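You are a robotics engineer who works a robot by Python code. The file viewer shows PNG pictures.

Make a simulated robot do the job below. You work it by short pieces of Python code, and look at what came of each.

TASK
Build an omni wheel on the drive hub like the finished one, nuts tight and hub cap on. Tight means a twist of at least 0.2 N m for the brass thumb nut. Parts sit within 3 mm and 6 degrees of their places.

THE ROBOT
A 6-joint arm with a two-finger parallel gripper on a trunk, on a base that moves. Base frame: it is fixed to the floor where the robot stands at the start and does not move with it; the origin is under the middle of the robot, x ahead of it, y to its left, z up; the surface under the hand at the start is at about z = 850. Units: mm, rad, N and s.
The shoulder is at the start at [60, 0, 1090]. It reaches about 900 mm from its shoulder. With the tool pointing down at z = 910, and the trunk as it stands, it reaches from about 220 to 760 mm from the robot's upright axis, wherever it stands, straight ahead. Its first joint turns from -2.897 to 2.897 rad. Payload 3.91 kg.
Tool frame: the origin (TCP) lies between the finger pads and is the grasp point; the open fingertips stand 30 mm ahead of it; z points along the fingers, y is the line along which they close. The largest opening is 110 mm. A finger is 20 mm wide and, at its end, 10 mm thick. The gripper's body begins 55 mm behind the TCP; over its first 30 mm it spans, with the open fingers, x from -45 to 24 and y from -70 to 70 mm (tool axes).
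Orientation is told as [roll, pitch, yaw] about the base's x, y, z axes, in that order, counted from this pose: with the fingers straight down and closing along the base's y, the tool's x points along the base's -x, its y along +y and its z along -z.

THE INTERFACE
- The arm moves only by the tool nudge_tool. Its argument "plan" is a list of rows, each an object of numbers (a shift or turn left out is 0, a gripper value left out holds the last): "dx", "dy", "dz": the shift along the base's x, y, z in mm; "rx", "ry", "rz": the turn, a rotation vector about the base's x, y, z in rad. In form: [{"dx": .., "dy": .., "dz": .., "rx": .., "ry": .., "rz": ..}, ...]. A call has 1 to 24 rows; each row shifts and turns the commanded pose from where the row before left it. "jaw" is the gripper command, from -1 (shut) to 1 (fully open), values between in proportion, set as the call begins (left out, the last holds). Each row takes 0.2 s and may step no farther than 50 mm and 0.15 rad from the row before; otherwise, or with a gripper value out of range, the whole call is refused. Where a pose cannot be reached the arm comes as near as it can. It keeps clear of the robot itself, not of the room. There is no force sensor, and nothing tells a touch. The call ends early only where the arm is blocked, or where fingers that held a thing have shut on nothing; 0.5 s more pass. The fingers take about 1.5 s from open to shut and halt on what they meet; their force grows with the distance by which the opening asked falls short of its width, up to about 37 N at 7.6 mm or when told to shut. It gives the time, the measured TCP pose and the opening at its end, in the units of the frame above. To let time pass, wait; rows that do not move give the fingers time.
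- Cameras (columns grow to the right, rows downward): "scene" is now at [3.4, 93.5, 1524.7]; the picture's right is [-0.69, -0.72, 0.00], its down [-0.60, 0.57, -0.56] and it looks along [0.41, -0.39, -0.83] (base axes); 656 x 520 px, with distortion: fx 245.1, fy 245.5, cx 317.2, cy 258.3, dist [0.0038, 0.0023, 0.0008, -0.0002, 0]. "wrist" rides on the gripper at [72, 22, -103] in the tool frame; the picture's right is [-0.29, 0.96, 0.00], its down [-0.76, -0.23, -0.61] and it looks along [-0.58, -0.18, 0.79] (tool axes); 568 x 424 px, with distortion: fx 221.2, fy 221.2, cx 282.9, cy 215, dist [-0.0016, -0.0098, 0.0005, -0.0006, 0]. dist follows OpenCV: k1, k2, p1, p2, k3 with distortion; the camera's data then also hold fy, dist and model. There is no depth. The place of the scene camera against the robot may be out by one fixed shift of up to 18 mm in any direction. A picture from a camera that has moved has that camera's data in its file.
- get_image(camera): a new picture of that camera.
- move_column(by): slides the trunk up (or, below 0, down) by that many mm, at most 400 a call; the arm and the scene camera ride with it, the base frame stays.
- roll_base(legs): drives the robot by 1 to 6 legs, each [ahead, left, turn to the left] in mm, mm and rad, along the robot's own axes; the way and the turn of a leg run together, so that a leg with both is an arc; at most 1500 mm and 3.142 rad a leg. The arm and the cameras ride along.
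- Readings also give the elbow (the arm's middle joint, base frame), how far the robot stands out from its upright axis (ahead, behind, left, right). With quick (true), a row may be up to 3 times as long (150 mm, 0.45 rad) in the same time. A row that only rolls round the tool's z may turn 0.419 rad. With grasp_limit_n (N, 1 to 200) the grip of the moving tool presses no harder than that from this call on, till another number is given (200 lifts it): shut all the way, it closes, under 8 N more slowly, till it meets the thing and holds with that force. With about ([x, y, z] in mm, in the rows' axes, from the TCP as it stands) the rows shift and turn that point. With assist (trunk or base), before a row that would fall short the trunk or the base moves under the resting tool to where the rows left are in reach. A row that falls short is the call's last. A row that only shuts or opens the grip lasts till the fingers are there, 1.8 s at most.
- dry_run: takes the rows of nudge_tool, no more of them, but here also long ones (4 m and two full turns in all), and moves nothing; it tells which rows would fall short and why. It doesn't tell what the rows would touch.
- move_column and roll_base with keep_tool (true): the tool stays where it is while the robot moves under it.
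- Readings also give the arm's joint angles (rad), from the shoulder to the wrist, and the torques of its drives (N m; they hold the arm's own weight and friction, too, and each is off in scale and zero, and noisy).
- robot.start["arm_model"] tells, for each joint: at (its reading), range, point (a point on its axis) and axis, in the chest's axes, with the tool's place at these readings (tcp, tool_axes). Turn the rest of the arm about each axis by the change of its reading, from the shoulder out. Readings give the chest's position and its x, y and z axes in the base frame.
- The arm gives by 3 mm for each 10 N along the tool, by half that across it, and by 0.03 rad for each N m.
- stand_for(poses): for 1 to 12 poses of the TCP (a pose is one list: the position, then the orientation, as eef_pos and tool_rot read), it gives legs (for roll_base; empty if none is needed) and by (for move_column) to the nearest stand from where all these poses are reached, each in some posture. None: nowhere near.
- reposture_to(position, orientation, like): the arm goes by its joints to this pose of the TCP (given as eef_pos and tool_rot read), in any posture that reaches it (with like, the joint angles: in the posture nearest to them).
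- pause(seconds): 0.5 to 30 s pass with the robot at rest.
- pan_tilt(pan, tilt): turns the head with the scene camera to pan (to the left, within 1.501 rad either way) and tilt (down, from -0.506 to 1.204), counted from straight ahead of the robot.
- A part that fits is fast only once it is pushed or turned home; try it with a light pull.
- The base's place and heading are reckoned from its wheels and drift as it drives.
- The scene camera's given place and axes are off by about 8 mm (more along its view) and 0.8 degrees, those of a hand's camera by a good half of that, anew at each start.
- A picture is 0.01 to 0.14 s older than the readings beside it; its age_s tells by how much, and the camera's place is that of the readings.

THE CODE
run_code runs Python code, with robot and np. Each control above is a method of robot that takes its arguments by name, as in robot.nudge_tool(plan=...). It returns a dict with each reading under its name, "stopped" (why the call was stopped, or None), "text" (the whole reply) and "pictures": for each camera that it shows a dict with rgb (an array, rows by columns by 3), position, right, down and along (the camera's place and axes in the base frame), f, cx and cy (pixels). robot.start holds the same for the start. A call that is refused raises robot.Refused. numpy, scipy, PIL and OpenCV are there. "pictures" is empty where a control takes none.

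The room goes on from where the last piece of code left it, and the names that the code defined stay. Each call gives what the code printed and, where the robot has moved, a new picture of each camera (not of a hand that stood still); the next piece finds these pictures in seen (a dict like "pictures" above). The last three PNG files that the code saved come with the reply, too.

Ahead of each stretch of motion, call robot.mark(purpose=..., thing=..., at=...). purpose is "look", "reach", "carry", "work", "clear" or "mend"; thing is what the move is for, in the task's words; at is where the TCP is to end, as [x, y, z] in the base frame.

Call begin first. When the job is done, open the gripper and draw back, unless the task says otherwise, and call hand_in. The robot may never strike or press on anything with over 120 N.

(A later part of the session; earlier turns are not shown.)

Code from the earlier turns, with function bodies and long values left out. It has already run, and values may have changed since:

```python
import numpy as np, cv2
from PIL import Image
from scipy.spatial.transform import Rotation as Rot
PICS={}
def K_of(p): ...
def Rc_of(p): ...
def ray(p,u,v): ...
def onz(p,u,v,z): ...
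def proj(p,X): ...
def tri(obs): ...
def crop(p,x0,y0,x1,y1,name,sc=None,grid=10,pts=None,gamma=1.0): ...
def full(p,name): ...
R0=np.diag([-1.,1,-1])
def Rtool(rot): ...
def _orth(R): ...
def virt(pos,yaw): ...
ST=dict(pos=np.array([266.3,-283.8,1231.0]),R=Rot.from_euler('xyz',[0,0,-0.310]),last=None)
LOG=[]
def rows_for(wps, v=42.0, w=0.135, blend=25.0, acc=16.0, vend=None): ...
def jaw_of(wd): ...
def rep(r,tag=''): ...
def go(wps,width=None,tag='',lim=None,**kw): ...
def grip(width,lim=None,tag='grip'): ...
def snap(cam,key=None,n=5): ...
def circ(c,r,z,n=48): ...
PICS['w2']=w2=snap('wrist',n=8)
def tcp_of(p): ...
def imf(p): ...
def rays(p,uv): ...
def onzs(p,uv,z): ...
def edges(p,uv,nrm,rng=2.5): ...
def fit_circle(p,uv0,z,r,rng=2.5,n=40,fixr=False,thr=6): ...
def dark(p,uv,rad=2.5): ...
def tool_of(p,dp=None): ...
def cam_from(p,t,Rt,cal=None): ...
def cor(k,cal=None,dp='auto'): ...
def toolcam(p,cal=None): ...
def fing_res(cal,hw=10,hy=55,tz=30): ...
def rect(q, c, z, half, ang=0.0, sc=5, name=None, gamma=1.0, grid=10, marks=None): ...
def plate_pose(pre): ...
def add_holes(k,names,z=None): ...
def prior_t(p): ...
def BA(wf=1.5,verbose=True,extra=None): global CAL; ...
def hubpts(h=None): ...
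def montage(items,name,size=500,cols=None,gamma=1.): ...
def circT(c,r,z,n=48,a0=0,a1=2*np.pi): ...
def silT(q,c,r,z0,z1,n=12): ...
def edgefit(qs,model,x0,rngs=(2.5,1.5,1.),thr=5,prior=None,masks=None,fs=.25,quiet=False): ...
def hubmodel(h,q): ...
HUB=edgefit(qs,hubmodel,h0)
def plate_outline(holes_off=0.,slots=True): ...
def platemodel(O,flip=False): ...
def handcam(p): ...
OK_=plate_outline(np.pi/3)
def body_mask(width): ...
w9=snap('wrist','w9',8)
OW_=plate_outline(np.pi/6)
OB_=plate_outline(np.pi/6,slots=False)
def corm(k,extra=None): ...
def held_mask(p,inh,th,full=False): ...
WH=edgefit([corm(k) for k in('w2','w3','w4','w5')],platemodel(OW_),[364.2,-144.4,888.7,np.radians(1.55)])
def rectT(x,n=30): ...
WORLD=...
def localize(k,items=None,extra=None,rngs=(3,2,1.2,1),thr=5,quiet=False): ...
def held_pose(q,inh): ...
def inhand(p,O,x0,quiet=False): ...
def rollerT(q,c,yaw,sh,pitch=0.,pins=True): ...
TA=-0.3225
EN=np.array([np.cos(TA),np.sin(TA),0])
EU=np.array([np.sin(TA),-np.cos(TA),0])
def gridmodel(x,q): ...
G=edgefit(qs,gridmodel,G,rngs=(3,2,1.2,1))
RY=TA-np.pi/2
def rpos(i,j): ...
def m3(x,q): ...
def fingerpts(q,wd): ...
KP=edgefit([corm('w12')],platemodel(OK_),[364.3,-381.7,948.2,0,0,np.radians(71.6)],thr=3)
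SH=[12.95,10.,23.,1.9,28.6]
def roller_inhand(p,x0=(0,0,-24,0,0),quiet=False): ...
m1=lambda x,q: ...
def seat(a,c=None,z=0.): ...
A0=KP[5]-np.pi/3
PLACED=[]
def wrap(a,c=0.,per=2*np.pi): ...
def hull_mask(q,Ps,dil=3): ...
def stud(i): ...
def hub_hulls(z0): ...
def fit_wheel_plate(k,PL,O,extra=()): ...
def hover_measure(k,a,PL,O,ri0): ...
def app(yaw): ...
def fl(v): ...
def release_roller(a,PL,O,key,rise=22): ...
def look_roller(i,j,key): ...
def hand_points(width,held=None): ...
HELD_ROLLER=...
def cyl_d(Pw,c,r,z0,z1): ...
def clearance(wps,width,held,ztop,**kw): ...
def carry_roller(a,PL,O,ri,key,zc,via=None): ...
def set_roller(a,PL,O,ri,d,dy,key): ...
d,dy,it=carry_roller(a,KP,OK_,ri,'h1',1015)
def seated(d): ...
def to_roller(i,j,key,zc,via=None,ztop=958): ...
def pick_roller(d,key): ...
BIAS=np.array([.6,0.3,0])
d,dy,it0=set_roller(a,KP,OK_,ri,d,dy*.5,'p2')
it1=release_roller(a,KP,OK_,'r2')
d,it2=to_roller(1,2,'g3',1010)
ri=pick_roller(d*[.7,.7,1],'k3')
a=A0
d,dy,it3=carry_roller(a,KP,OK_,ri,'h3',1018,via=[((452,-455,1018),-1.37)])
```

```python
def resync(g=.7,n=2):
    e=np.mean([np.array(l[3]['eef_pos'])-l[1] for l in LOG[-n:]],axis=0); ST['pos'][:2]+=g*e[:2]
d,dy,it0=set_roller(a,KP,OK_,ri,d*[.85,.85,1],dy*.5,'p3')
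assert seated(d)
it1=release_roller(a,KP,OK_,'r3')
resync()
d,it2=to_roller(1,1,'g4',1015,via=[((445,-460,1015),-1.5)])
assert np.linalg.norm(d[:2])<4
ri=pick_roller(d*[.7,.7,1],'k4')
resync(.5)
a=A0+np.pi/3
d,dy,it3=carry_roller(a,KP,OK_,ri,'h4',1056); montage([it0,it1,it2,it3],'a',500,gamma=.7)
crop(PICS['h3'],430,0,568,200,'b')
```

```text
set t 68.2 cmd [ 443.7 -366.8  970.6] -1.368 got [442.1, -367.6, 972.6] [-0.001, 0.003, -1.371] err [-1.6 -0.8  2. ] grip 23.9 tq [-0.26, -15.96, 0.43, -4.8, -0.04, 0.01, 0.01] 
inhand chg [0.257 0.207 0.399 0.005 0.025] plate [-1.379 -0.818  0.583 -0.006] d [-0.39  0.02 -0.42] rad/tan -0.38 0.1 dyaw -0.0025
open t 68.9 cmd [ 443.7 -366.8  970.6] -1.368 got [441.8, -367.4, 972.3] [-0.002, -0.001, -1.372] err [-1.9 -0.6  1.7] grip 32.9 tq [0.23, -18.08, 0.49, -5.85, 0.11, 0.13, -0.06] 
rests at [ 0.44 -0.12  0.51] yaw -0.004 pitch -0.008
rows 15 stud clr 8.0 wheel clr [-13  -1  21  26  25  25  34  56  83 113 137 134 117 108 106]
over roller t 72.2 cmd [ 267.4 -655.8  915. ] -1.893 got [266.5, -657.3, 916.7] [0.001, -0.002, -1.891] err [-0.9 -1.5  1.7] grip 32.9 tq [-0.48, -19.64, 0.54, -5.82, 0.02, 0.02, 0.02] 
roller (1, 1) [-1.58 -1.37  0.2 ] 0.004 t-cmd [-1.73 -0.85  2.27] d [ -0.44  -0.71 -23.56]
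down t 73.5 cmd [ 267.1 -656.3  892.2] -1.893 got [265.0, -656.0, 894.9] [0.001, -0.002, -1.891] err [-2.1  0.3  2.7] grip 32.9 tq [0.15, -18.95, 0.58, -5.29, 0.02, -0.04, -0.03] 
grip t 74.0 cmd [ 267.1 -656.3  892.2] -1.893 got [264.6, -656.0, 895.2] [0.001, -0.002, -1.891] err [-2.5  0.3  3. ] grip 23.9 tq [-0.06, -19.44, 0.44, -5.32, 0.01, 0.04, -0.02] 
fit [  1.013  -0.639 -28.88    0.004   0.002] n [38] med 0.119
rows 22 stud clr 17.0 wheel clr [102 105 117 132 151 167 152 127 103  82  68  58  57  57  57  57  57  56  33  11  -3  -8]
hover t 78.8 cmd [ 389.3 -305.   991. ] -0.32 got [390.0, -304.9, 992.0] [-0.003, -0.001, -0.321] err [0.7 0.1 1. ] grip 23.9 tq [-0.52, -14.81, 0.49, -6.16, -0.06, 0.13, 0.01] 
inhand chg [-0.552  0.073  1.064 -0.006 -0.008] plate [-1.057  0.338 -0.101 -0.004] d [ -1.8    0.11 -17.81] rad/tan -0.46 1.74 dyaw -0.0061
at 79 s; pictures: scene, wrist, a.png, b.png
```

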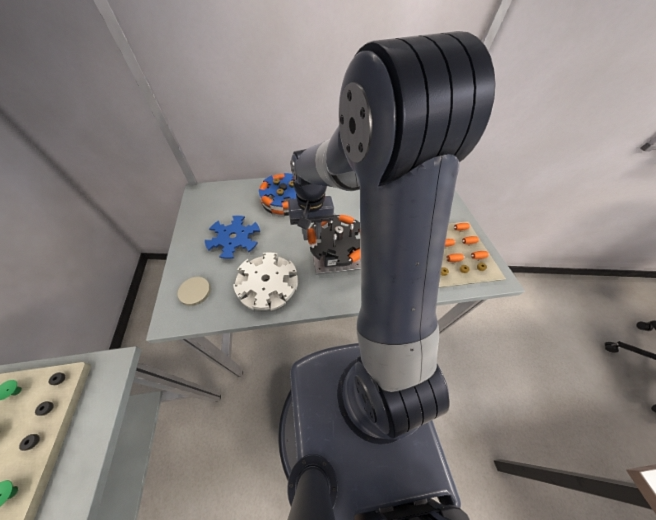

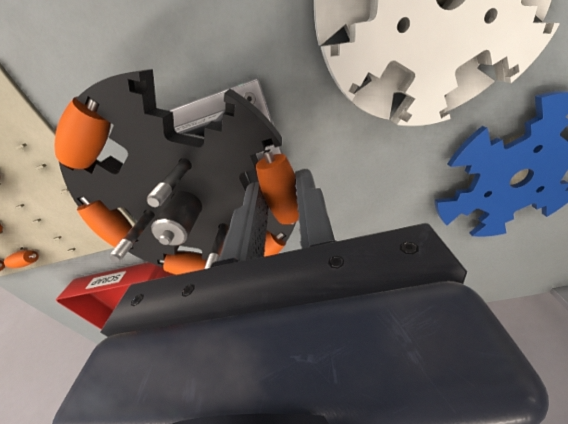

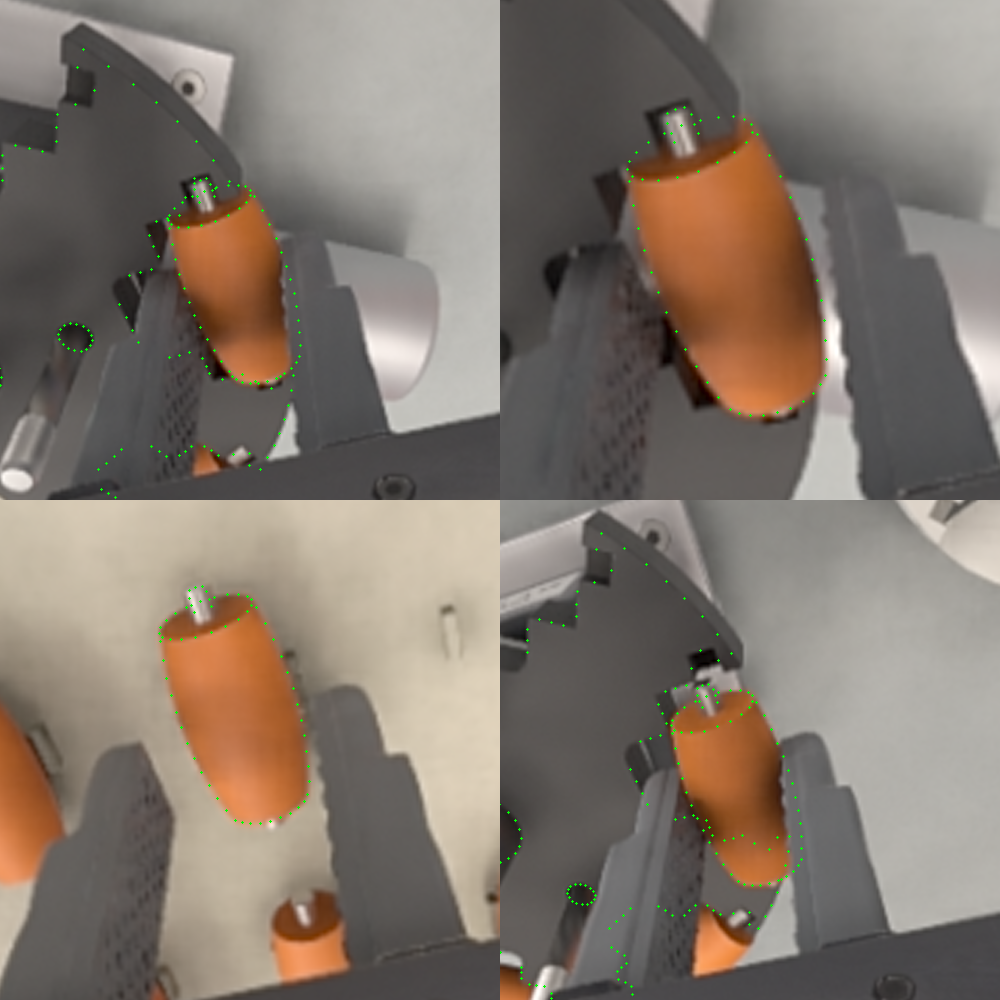

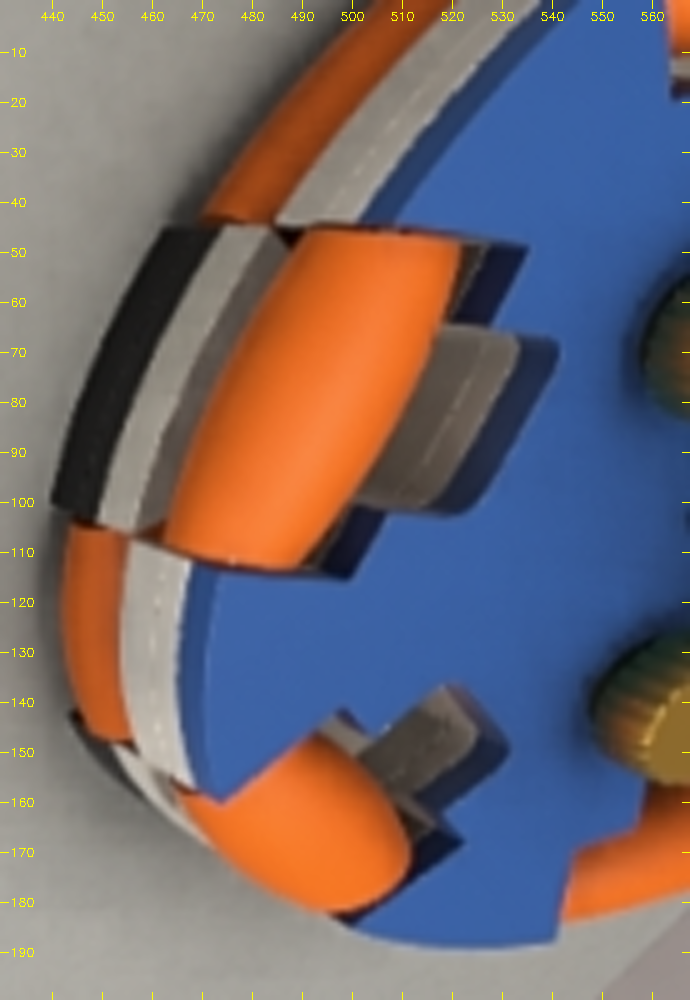

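```python
def pick_roller(d,key):
    p0=ST['pos'].copy(); t=p0+d; t[2]=.75*(t[2]-.3)+.25*892.2
    go([((t[0],t[1],p0[2]-8),RY),(t,RY)],tag='down',blend=3,v=10,acc=8,vend=6)
    r=grip(0); p=snap('wrist',key,6); ri,q,Mo=roller_inhand(p,(0,-.6,-27.8,0,0))
    assert 22.5<r['grip_width']<26 and ri[2]>-29.8, 'bad grip'
    return ri
BIAS=np.zeros(3)
d,dy,it0=set_roller(a,KP,OK_,ri,d*[.85,.85,1],dy*.5,'p4')
assert seated(d)
it1=release_roller(a,KP,OK_,'r4')
resync(.5)
d,it2=to_roller(1,0,'g5',1045,via=[((300,-470,1045),-1.2)])
assert np.linalg.norm(d[:2])<4
ri=pick_roller(d*[.7,.7,1],'k5')
a=A0+2*np.pi/3
d,dy,it3=carry_roller(a,KP,OK_,ri,'h5',1018,via=[((275,-385,1018),-2.3)]); montage([it0,it1,it2,it3],'a',500,gamma=.7)
```

```text
set t 80.4 cmd [ 387.8 -304.9  972.9] -0.323 got [389.1, -305.6, 973.6] [-0.003, -0.002, -0.321] err [ 1.3 -0.7  0.7] grip 23.9 tq [0.52, -13.88, 0.48, -5.62, 0.03, -0.05, -0.06] 
inhand chg [-0.481  0.032  0.876 -0.009 -0.007] plate [-1.385 -0.219  0.329 -0.005] d [ 0.12  0.26 -0.42] rad/tan 0.28 -0.03 dyaw -0.0082
open t 80.9 cmd [ 387.8 -304.9  972.9] -0.323 got [389.8, -307.5, 972.9] [-0.003, -0.002, -0.321] err [ 2.  -2.6  0. ] grip 33.1 tq [0.21, -14.59, 0.61, -5.78, 0.03, 0.15, -0.05] 
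rests at [ 0.01 -0.69  0.7 ] yaw -0.006 pitch -0.007
rows 21 stud clr 16.0 wheel clr [-13   2  31  55  56  56  56  56  56  56  54  55  66  87 112 139 158 136 118 109 107]
over roller t 86.1 cmd [ 208.7 -636.2  915. ] -1.893 got [208.8, -636.3, 916.6] [0.001, 0.001, -1.895] err [ 0.1 -0.1  1.6] grip 33.1 tq [-0.27, -17.43, 0.5, -5.0, -0.02, 0.11, 0.02] 
roller (1, 0) [-0.66 -1.88  0.08] 0.003 t-cmd [0.13 0.2  0.9 ] d [ -1.44  -2.25 -22.31]
down t 87.2 cmd [ 207.7 -637.8  892.3] -1.893 got [207.4, -638.5, 893.9] [0.001, 0.001, -1.893] err [-0.3 -0.7  1.6] grip 33.1 tq [-0.71, -16.92, 0.46, -4.78, 0.07, -0.03, 0.03] 
grip t 88.0 cmd [ 207.7 -637.8  892.3] -1.893 got [207.6, -638.9, 893.6] [-0.001, 0.001, -1.895] err [-0.1 -1.1  1.3] grip 24.1 tq [-0.29, -17.39, 0.53, -4.83, 0.01, 0.06, 0.0] 
fit [  0.043  -0.695 -27.577   0.002  -0.003] n [34] med 0.099
rows 15 stud clr 15.0 wheel clr [104 107 120 143 134  99  65  38  22  19  19  19  10  -4 -10]
hover t 91.3 cmd [ 309.3 -320.4  989.7] -2.414 got [306.8, -320.7, 990.9] [0.001, 0.002, -2.41] err [-2.5 -0.3  1.2] grip 24.1 tq [0.28, -11.97, 0.55, -5.21, 0.04, -0.02, -0.05] 
inhand chg [ 0.075  0.005 -0.207 -0.003  0.005] plate [-1.766  2.398  0.584 -0.004] d [  1.6   -1.11 -17.16] rad/tan -1.89 -0.46 dyaw -0.0096
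at 91 s; pictures: scene, wrist, a.png
```

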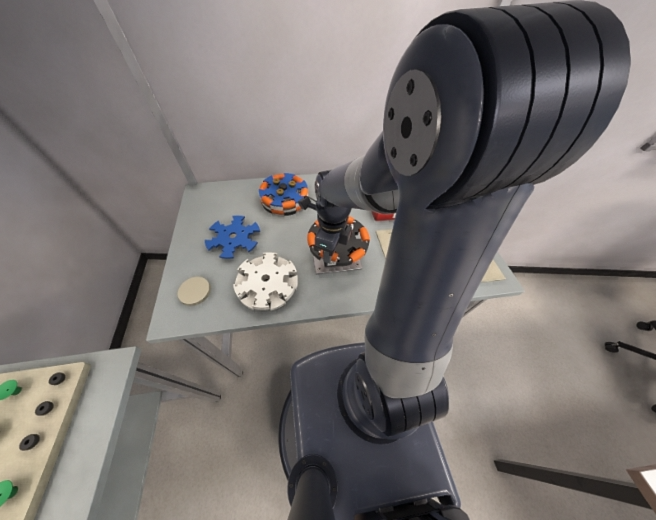

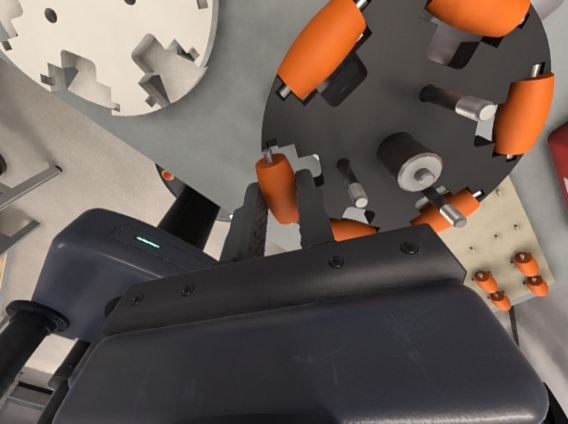

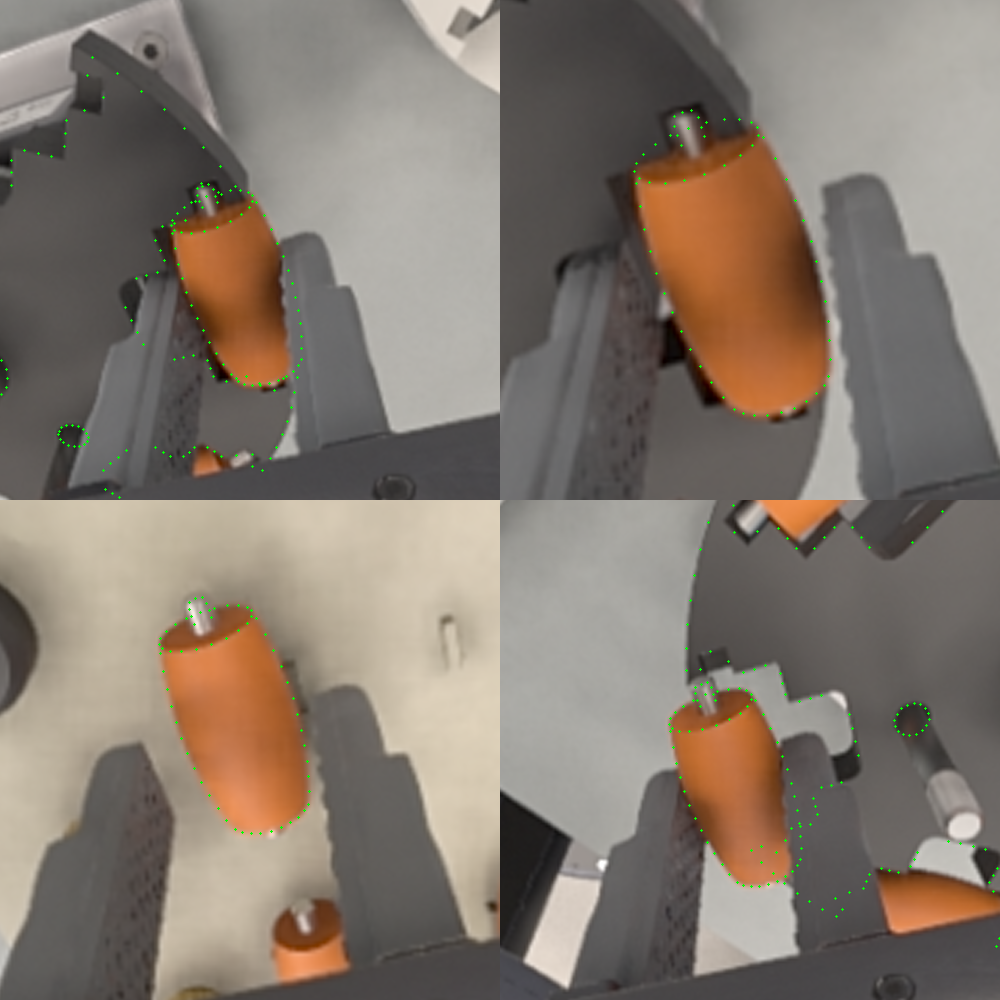

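```python
d,dy,it0=set_roller(a,KP,OK_,ri,d*[.85,.85,1],dy*.5,'p5')
assert seated(d)
it1=release_roller(a,KP,OK_,'r5')
montage([it0,it1],'a',500,gamma=.7)
q=cor('h3'); print(onz(q,520,190,895),onz(q,464,135,895))
q=cor('h2'); print([onz(q,*uv,890).round() for uv in[(410,182),(548,98),(478,268)]])
M=np.vstack([WORLD['tray'][:,:3],WORLD['bp'][:,:3],WORLD['blue'][:,:3],circ(WH,40,862),circ([665,-285],92,895),gridmodel(G,cor('w2'))[6*54:,:3],rectT([478,-640,890,TA,65,95])[:,:3],np.r_[HUB[:2],850]-200*EN+np.linspace(-500,500,100)[:,None]*EU])
ims=[]
for yaw in (-1.893,-.846):
    p=cam_from(w2,np.array([364,-381,1043.]),Rtool([0,0,yaw])); im=(w9['rgb']*.7).astype(np.uint8); im[held_mask(w9,np.array([0,0,-17,0,0,1.57]),27,True)>0]//=3
    for (u,v),dd in zip(proj(p,M),(M-p['position'])@p['along']):
        if abs(u)<2000 and abs(v)<2000 and dd>50: cv2.circle(im,(int(u),int(v)),1,(0,255,0),-1)
    ims.append(im)
Image.fromarray(np.hstack(ims)).save('b.png')
q=cor('w6'); ims=[]
for k in('w6','w5'):
  for a_ in(WH[3]+np.pi/3,):
    er=np.array([np.cos(a_),np.sin(a_),0]);et=np.array([-er[1],er[0],0])
    Pp=[WH[:3]+88.3*er+sg*24*et+[0,0,-dz] for sg in(-1,1) for dz in range(0,29,2)]+[WH[:3]+51*er+sg*10*et+[0,0,-dz] for sg in(-1,1) for dz in range(0,21,2)]
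    ims.append((cor(k),np.array(Pp),None))
montage(ims,'c',600)
```

```text
set t 92.3 cmd [ 310.7 -321.3  972.2] -2.419 got [309.2, -321.2, 972.8] [0.0, 0.0, -2.418] err [-1.5  0.1  0.6] grip 24.1 tq [-0.47, -11.52, 0.46, -5.67, 0.0, 0.01, 0.0] 
inhand chg [-0.096  0.21   0.436  0.004  0.01 ] plate [-2.668  1.224 -1.035 -0.   ] d [-0.6  -0.55 -0.2 ] rad/tan -0.01 0.81 dyaw 0.0018
open t 93.3 cmd [ 310.7 -321.3  972.2] -2.419 got [310.7, -321.8, 973.4] [0.0, -0.002, -2.418] err [ 0.  -0.5  1.2] grip 32.8 tq [-0.19, -12.04, 0.55, -4.98, 0.0, 0.06, -0.01] 
rests at [0.83 0.2  0.04] yaw 0.003 pitch 0.008
[ 688.37885554 -428.90747191  895.        ] [ 604.68149336 -364.00016521  895.        ]
[array([ 439., -575.,  890.]), array([ 553., -624.,  890.]), array([ 376., -767.,  890.])]
at 93 s; pictures: scene, wrist, a.png, b.png, c.png
```

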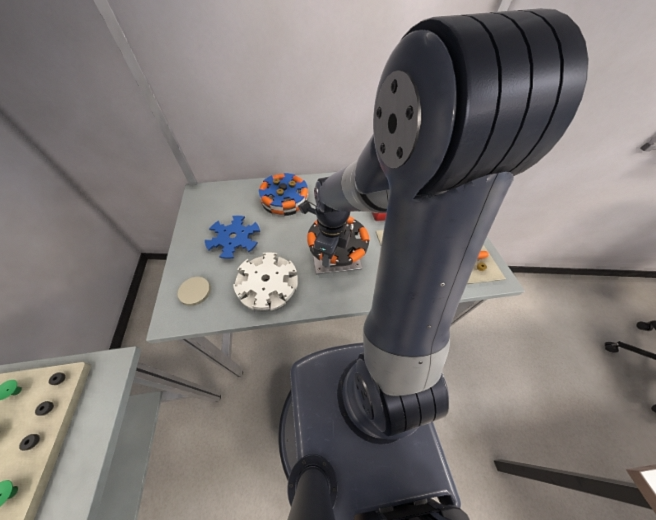

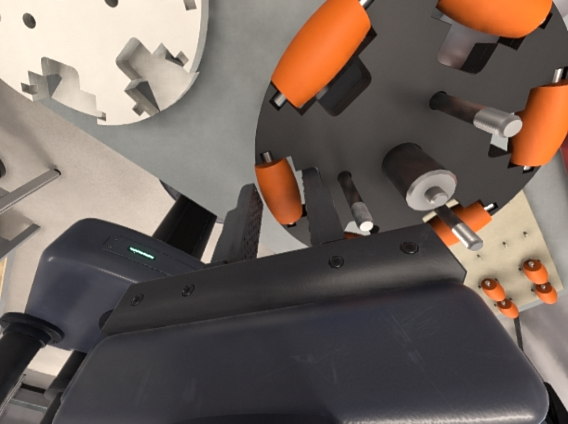

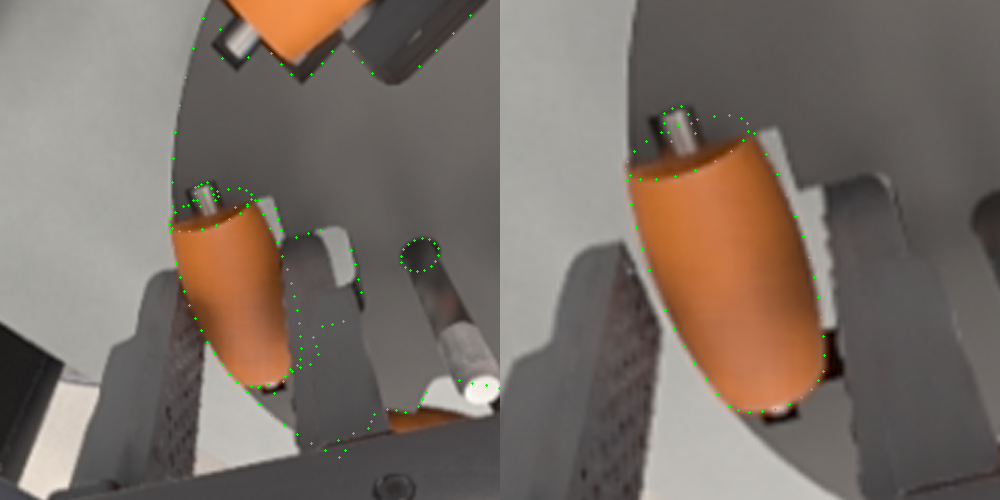

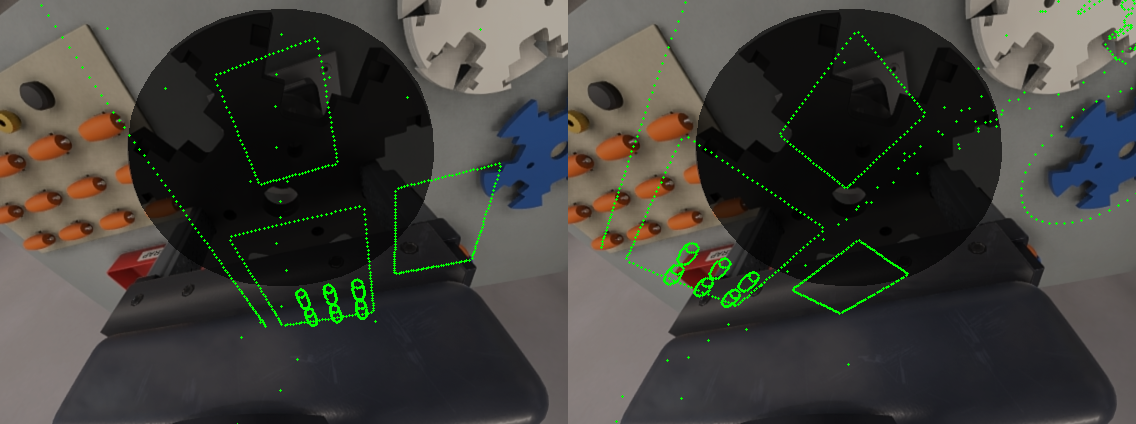

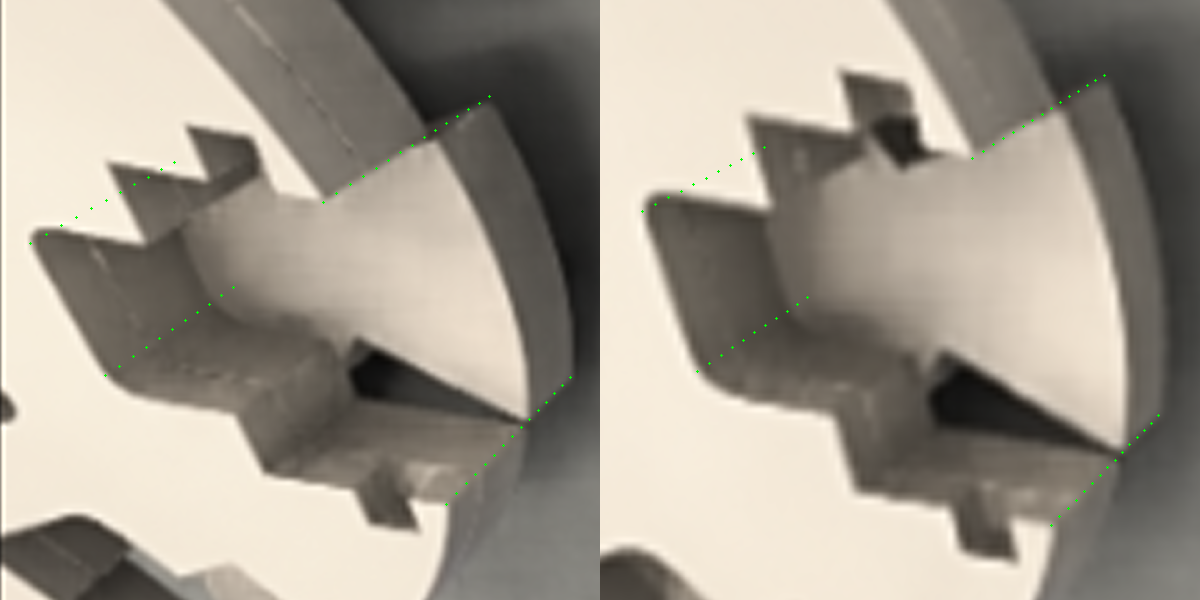

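```python
A_=[];b_=[]
for k,p in PICS.items():
    if 'platefit' in p:
        y=p['cmdR'][2]; c,s_=np.cos(y),np.sin(y); A_+=[[1,0,c,-s_],[0,1,s_,c]]; b_+=list(p['platefit'][:2])
sol=np.linalg.lstsq(np.array(A_),np.array(b_),rcond=None)[0]; print('true plate centre, e',sol.round(2),np.std(np.array(A_)@sol-b_))
resync(.6)
p0=ST['pos'].copy(); WY=WH[3]+np.pi/3-np.pi/2
robot.mark(purpose="clear",thing="roller",at=fl([p0[0]-4,p0[1]+12,1015]))
go([((p0[0],p0[1],1003),None),((p0[0]-4,p0[1]+12,1015),ST['yaw']+.05)],tag='lift',blend=10,vend=22)
tw=WH[:3]+app(WY)-Rot.from_euler('z',WY).apply([.35,-.6,0])
robot.mark(purpose="reach",thing="white wheel plate",at=fl([tw[0],tw[1],906.5]))
w=[((335,-190,1015),-1.3),((tw[0],tw[1],985),WY),((tw[0],tw[1],936),WY)]; kw=dict(blend=[60,30],vend=12,w=.145)
clearance(w,110,None,958,**kw)
```

```text
true plate centre, e [ 362.9  -381.07    0.85   -1.17] 0.653150897303606
lift t 94.4 cmd [ 306.2 -309.4 1015. ] -2.369 got [304.7, -311.5, 1015.6] [0.002, -0.002, -2.371] err [-1.5 -2.1  0.6] grip 32.8 tq [-0.65, -10.41, 0.53, -5.39, 0.1, 0.05, 0.03] 
rows 18 stud clr -2.0 wheel clr [26 26 26 26 26 29 45 64 84 91 88 84 82 81 81 79 71 68]
at 94 s; pictures: scene, wrist
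```

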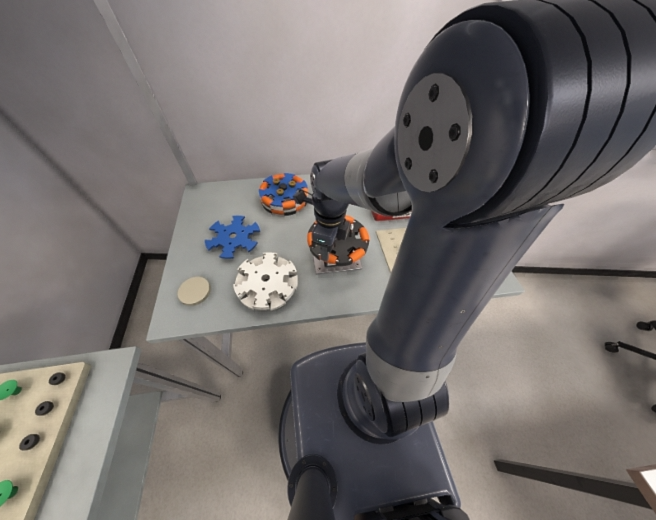

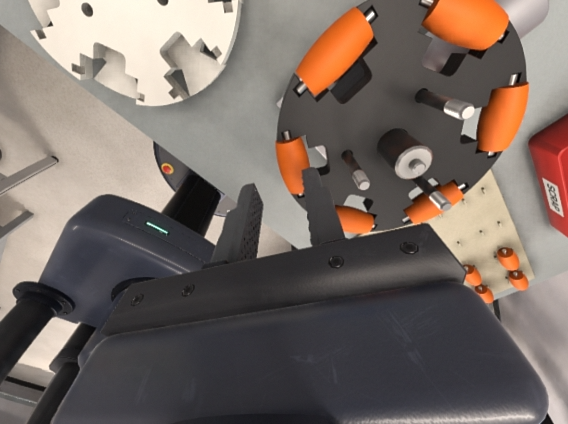

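```python
snap('wrist','w20',6); crop(PICS['w20'],260,0,545,245,'b',gamma=.8)
E_H=np.array([.85,-1.2]); OFF=np.array([-.9,-.2,0])
tw=WH[:3]+app(WY)+OFF-Rot.from_euler('z',WY).apply([.35,-.6,0])
w=[((300,-245,1020),-2.3),((335,-180,1010),-1.4),((tw[0],tw[1],975),WY),((tw[0],tw[1],936),WY)]; kw=dict(blend=[25,60,25],vend=12,w=.145,acc=24)
go(w,width=110,tag='over white',**kw)
snap('wrist','w21',6); snap('scene','s21',6)
def look_plate(k,PL,O,zh,ang):
    q=corm(k); x=edgefit([q],platemodel(O),PL,rngs=(5,3,2,1.2,1),prior=[5,5,1,.01]); Rh=q['Rt']@R0
    d=x[:3]-(q['t']+Rh@np.array([.35,-.6,zh])); dy=wrap(x[3]-Rot.from_matrix(Rh).as_euler('xyz')[2]-np.pi/2,0,np.pi/3)
    print('d',d.round(2),'dyaw',round(dy,4),'t-cmd',(q['t']-ST['pos']).round(2)); return d,dy,(q,platemodel(O)(x,0)[:,:3],(284,150,160))
d,dy,it=look_plate('w21',WH,OW_,-18,0); montage([it],'a',900)
```

```text
over white t 98.4 cmd [ 363. -144.  936.] -0.496 got [361.9, -144.1, 935.8] [-0.002, 0.004, -0.496] err [-1.1 -0.1 -0.2] grip 110.0 tq [0.21, -15.57, 0.49, -4.49, 0.04, -0.01, 0.0] 
fit [ 364.509 -145.26   889.332    0.028] n [235] med 0.127
d [  0.52   1.06 -29.11] dyaw 0.0001 t-cmd [ 1.   -1.6   0.44]
at 98 s; pictures: scene, wrist, b.png, a.png
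```

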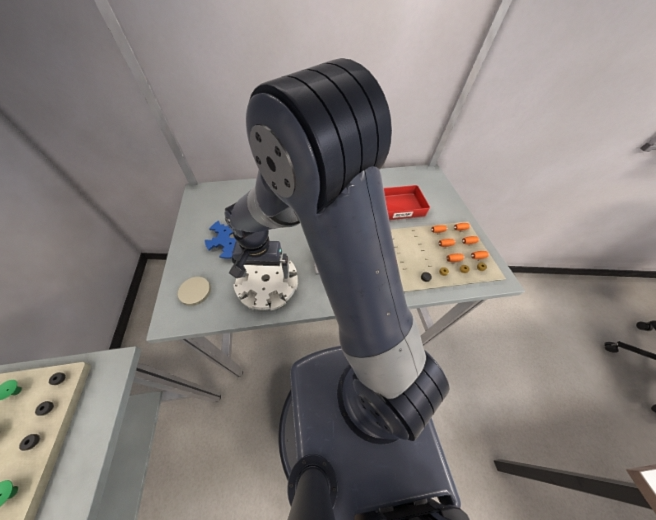

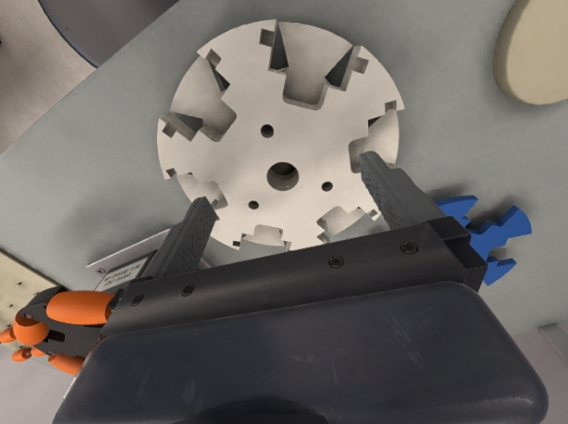

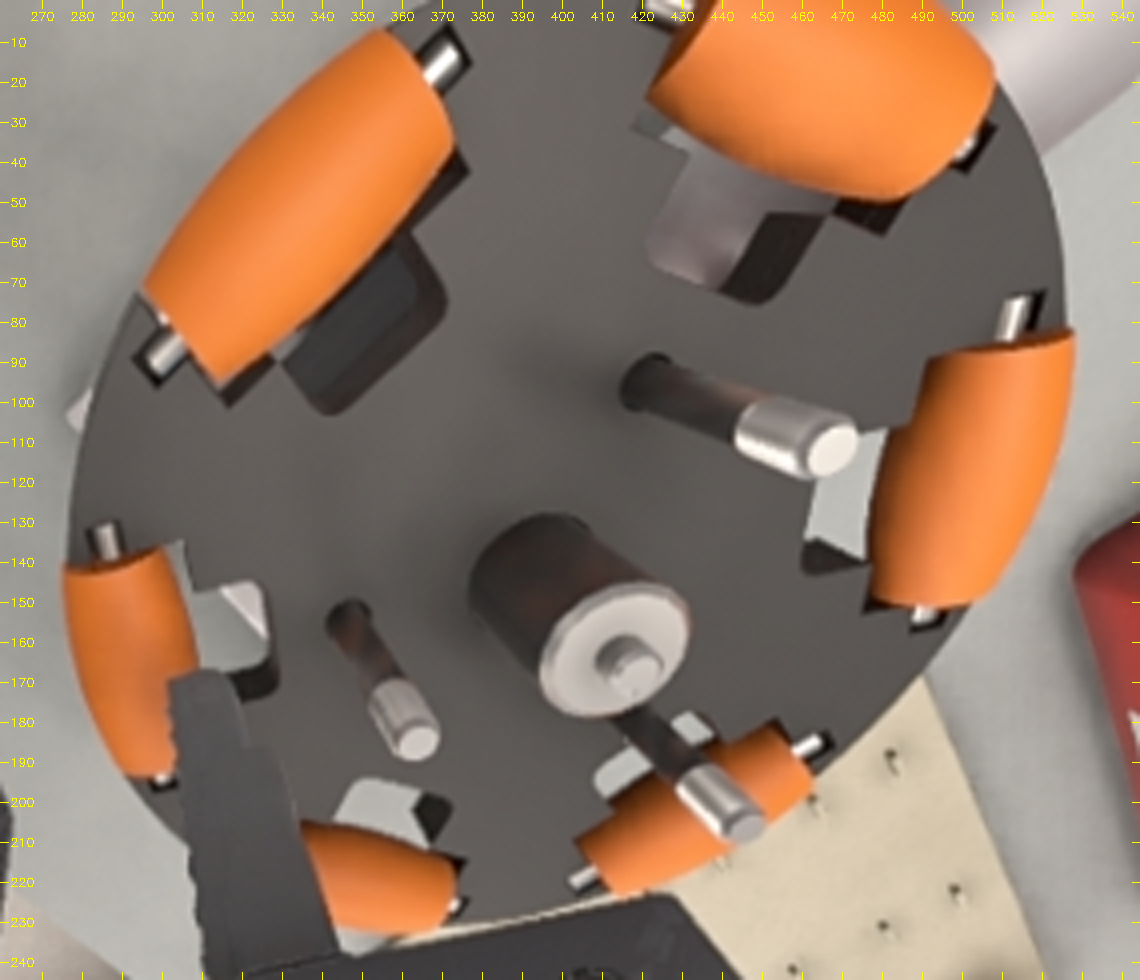

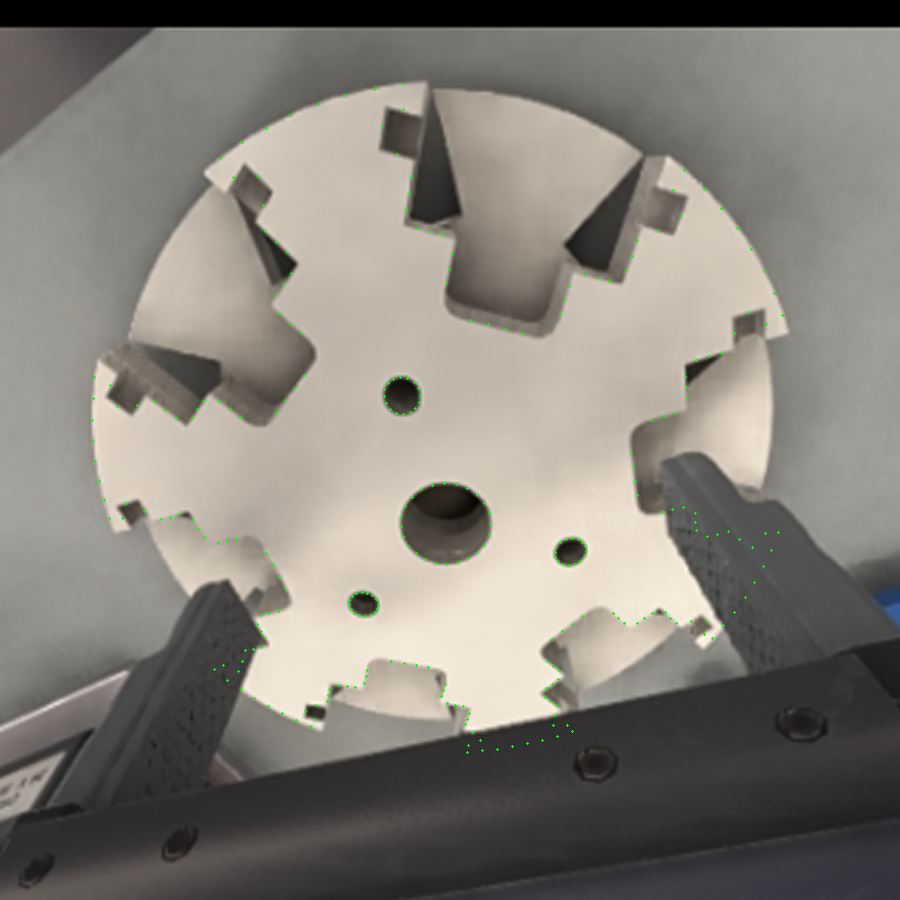

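```python
p0=ST['pos'].copy(); t=p0+d
go([((t[0],t[1],p0[2]-10),WY),(t,WY)],tag='down',blend=4,v=12,acc=8,vend=6)
grip(0); w22=snap('wrist','w22',6)
ih=inhand(w22,OW_,[.35,-.6,-18,0,0,WH[3]-WY])
WORLD['black']=platemodel(OK_)(np.r_[KP[:3],KP[5]-.002],0)
for k in('h1','h3','p3','h4','w20'):
    q=cor(k); PICS[k]['xmask']=hull_mask(q,hub_hulls(949)+[rollerT(q,c,y,SH)[:,:3] for c,y in PLACED]+[HELD_ROLLER@(q['Rt']@R0).T+q['t']],7)
    localize(k,['black','white','blue','tray'] if k in('h1','h4','w20') else ['black'],rngs=(5,3,2,1.2,1),thr=3)
q=cor('h3'); print([onz(q,*uv,903).round(1) for uv in[(535,48),(499,115),(512,86),(474,160)]])
q=cor('h1'); print([onz(q,*uv,915).round(1) for uv in[(504,285),(503,308)]])
print('cap',tri([(cor('h1'),53,73),(cor('w9'),32,94),(cor('w2'),141.5,146)]))
print('nut1',tri([(cor('h1'),12,107),(cor('w2'),121,158.3)]))
for uv in[(121,158.3),(97,166.5),(77.5,173)]: print(onz(cor('w2'),*uv,866).round(1))
full(PICS['g5'],'a'); crop(PICS['g1'],160,215,225,275,'b'); crop(PICS['h1'],0,40,100,140,'c')
```

```text
down t 99.5 cmd [ 363.5 -142.9  906.9] -0.496 got [362.4, -142.4, 907.8] [-0.002, 0.003, -0.497] err [-1.1  0.5  0.9] grip 110.0 tq [0.11, -15.97, 0.54, -4.19, 0.0, 0.02, -0.04] 
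grip t 100.5 cmd [ 363.5 -142.9  906.9] -0.496 got [362.3, -142.5, 908.1] [-0.002, 0.003, -0.497] err [-1.2  0.4  1.2] grip 103.4 tq [0.03, -16.72, 0.47, -4.59, -0.11, -0.08, 0.09] 
fit [  1.099  -0.588 -18.23    0.007  -0.003   0.524] n [168] med 0.131
loc h1 t [ 339.57 -458.62  990.09] [ 0.0017  0.0032 -0.3202] t-cmd [-1.06 -0.73  0.5 ] dp [1.8634 0.3759 0.7073 0.0002 0.0006 0.0001] n 140 med 0.14
loc h3 t [ 441.4  -365.62  991.67] [-0.0033  0.0053 -1.3707] t-cmd [-0.76  0.03  1.66] dp [ 1.8966  0.042   0.0891 -0.0001  0.0001  0.0001] n 61 med 0.2
loc p3 t [ 443.74 -367.21  973.19] [-0.0025  0.0034 -1.3727] t-cmd [ 0.01 -0.43  2.6 ] dp [ 1.0822  0.7222 -0.8252 -0.      0.0002  0.0004] n 63 med 0.2
loc h4 t [ 390.78 -305.56  991.45] [-0.0018  0.0015 -0.3216] t-cmd [ 1.48 -0.59  0.47] dp [ 0.891  -0.4328 -0.2403 -0.0006 -0.0002  0.0005] n 418 med 0.12
loc w20 t [ 307.68 -311.85 1015.43] [ 0.0047  0.0011 -2.3733] t-cmd [ 1.44 -2.43  0.43] dp [ 3.3824 -1.5563 -0.0322  0.001  -0.0017 -0.0008] n 219 med 0.14
[array([ 630.5, -299.7,  903. ]), array([ 623.7, -346.1,  903. ]), array([ 624.3, -324.6,  903. ]), array([ 618.9, -385.6,  903. ])]
[array([ 662.3, -311.8,  915. ]), array([ 731.2, -316.9,  915. ])]
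cap (array([ 167.37688602, -591.79004751,  861.68918707]), [0.22, 0.33, 0.11])
nut1 (array([ 158.5104883 , -649.12808181,  869.27281549]), [0.18, 0.18])
[ 158.2 -651.8  866. ]
[ 137.4 -716.5  866. ]
[ 119.1 -771.4  866. ]
at 101 s; pictures: scene, wrist, a.png, b.png, c.png
```

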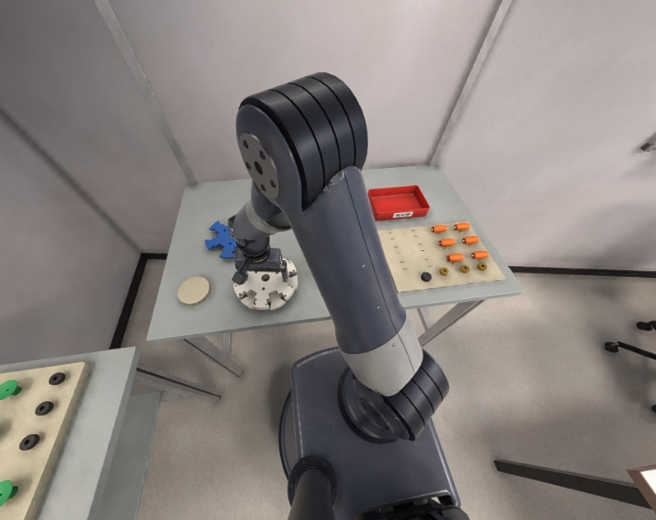

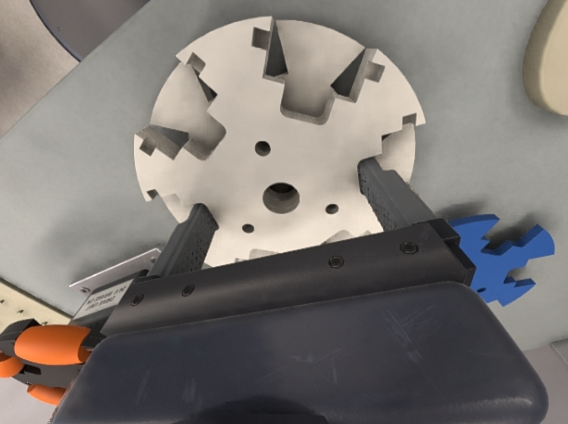

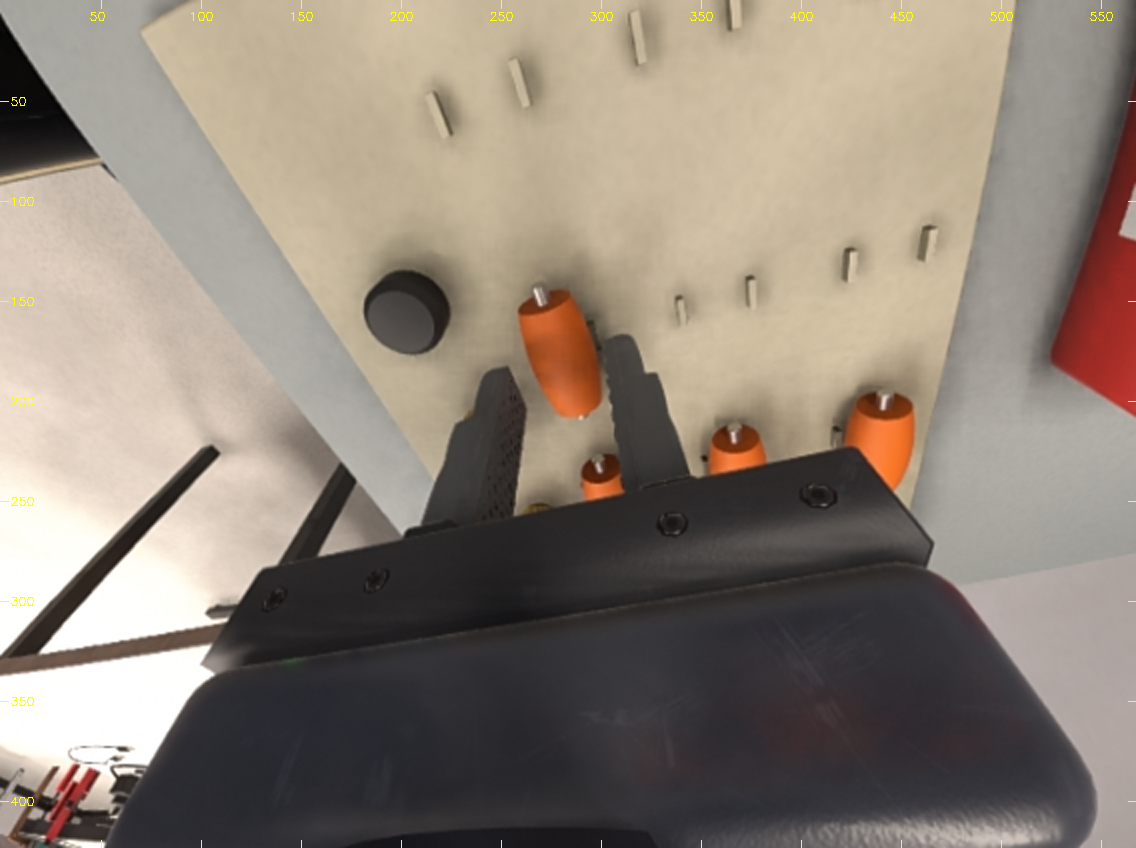

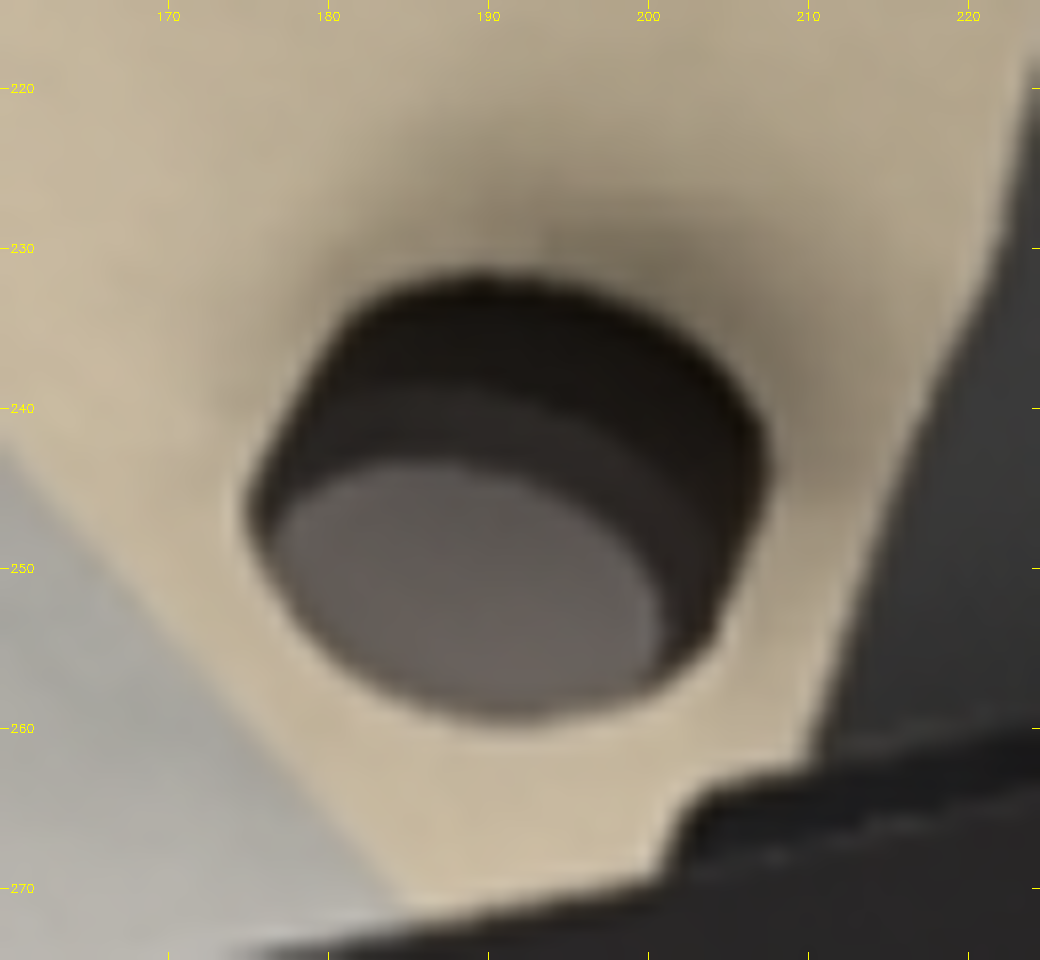

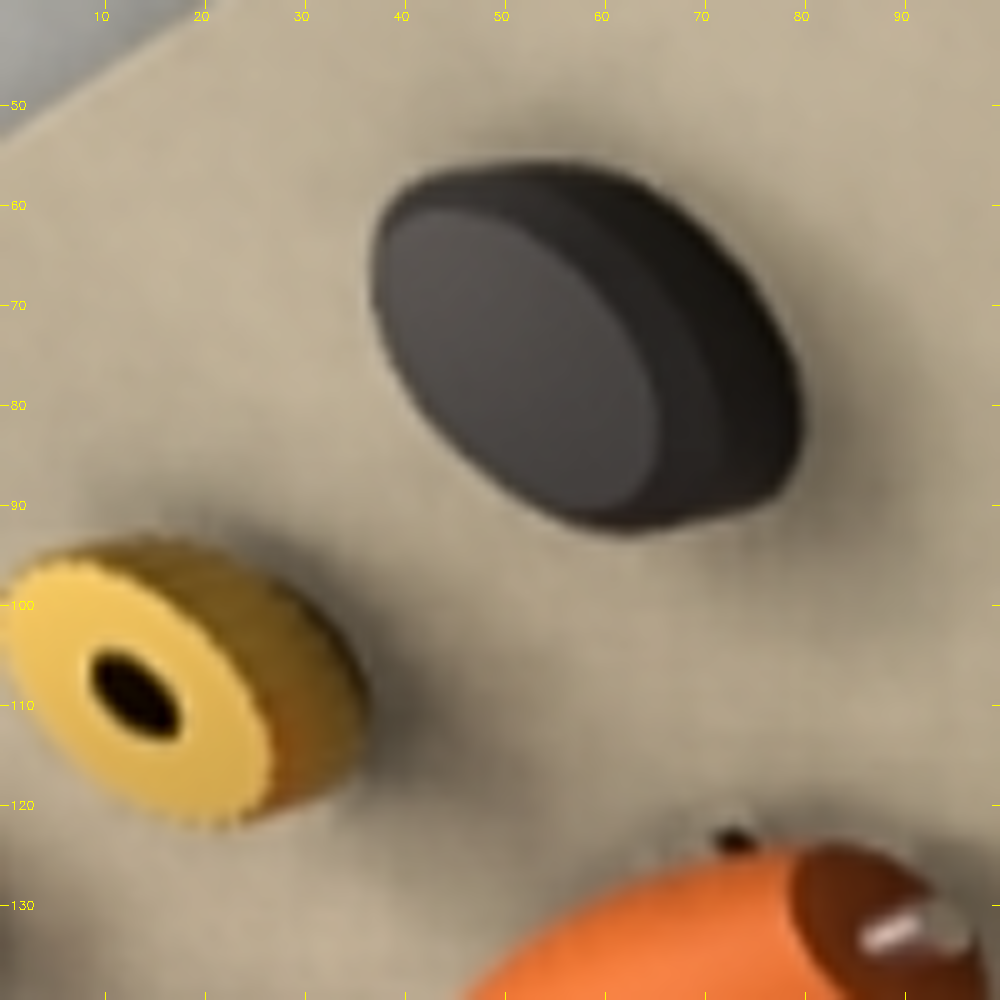

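```python
def facing(q,c): d=q['position'][:2]-np.array(c[:2]); return np.arctan2(d[1],d[0]),np.linalg.norm(d)
def nutT(q,c,z0,sh):
    r,h,rh=sh; a,D=facing(q,c); b=np.arccos(min(.99,r/D))-.1
    return np.vstack([circT(c,r,z0+h,32),circT(c,rh,z0+h,16),circT(c,r,z0,12,a-b,a+b*1.15),silT(q,np.array(c),r,z0+2,z0+h-2,4)])
def capT(q,c,z0,sh):
    r,h,rt,ht=sh; a,D=facing(q,c); b=np.arccos(min(.99,r/D))-.1
    return np.vstack([circT(c,rt,z0+ht,32),circT(c,r,z0+h,24,a-2.1,a+2.25),circT(c,r,z0,14,a-b,a+b*1.15),silT(q,np.array(c),r,z0+2,z0+h-2,3)])
qs=[corm(k) for k in('w2','w3','w9','w10','h1')]
CAP=edgefit(qs,lambda x,q:capT(q,x[:2],x[2],x[3:]),[167.5,-591,852.3,17,7,14.5,11],thr=3,rngs=(3,2,1.2,1))
NUT=edgefit([corm(k) for k in('w2','w9','h1')],lambda x,q:nutT(q,x[:2],x[2],x[3:]),[158,-652,852.3,14,12,4],thr=3,rngs=(3,2,1.2,1),prior=[9,9,1,9,9,9])
NP=[NUT[:2]]+[edgefit([corm('w2')],lambda x,q:nutT(q,x[:2],NUT[2],NUT[3:]),c,thr=3) for c in([137.4,-716.5],[119.1,-771.4])]
fc=np.array([623.7,-346.1])+np.array([66,15]); 
best=None
for an in(-8.2,):
    FIN=edgefit([corm('h3')],platemodel(OB_[:-72]),[691.7,-332.3,903,np.radians(an)],rngs=(5,3,2,1.2,1),prior=[9,9,2,.1])
FIN=edgefit([corm(k) for k in('h3','p3','h1')],platemodel(OB_[:-72]),FIN,rngs=(3,2,1.2,1))
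q=corm('h1')
montage([(q,np.vstack([capT(q,CAP[:2],CAP[2],CAP[3:]),nutT(q,NUT[:2],NUT[2],NUT[3:])])[:,:3],None),(q,platemodel(OB_[:-72])(FIN,0)[:,:3],(500,270,60)),(corm('h3'),platemodel(OB_[:-72])(FIN,0)[:,:3],(480,100,100)),(corm('w2'),np.vstack([nutT(corm('w2'),c,NUT[2],NUT[3:]) for c in NP])[:,:3],None)],'a',550)
crop(w22,70,255,150,330,'b')
```

```text
fit [ 169.609 -592.318  851.715   14.808    0.026   14.957   10.784] n [70, 72, 70, 71, 69] med 0.126
fit [ 159.272 -652.337  855.176   12.332   12.463    4.078] n [66, 34, 55] med 0.174
fit [ 138.236 -716.146] n [67] med 0.142
fit [ 120.329 -771.399] n [65] med 0.126
fit [ 694.74  -333.201  900.555   -0.142] n [75] med 0.112
fit [ 694.675 -333.735  901.19    -0.148] n [75, 66, 75] med 0.246
at 101 s; pictures: a.png, b.png
```

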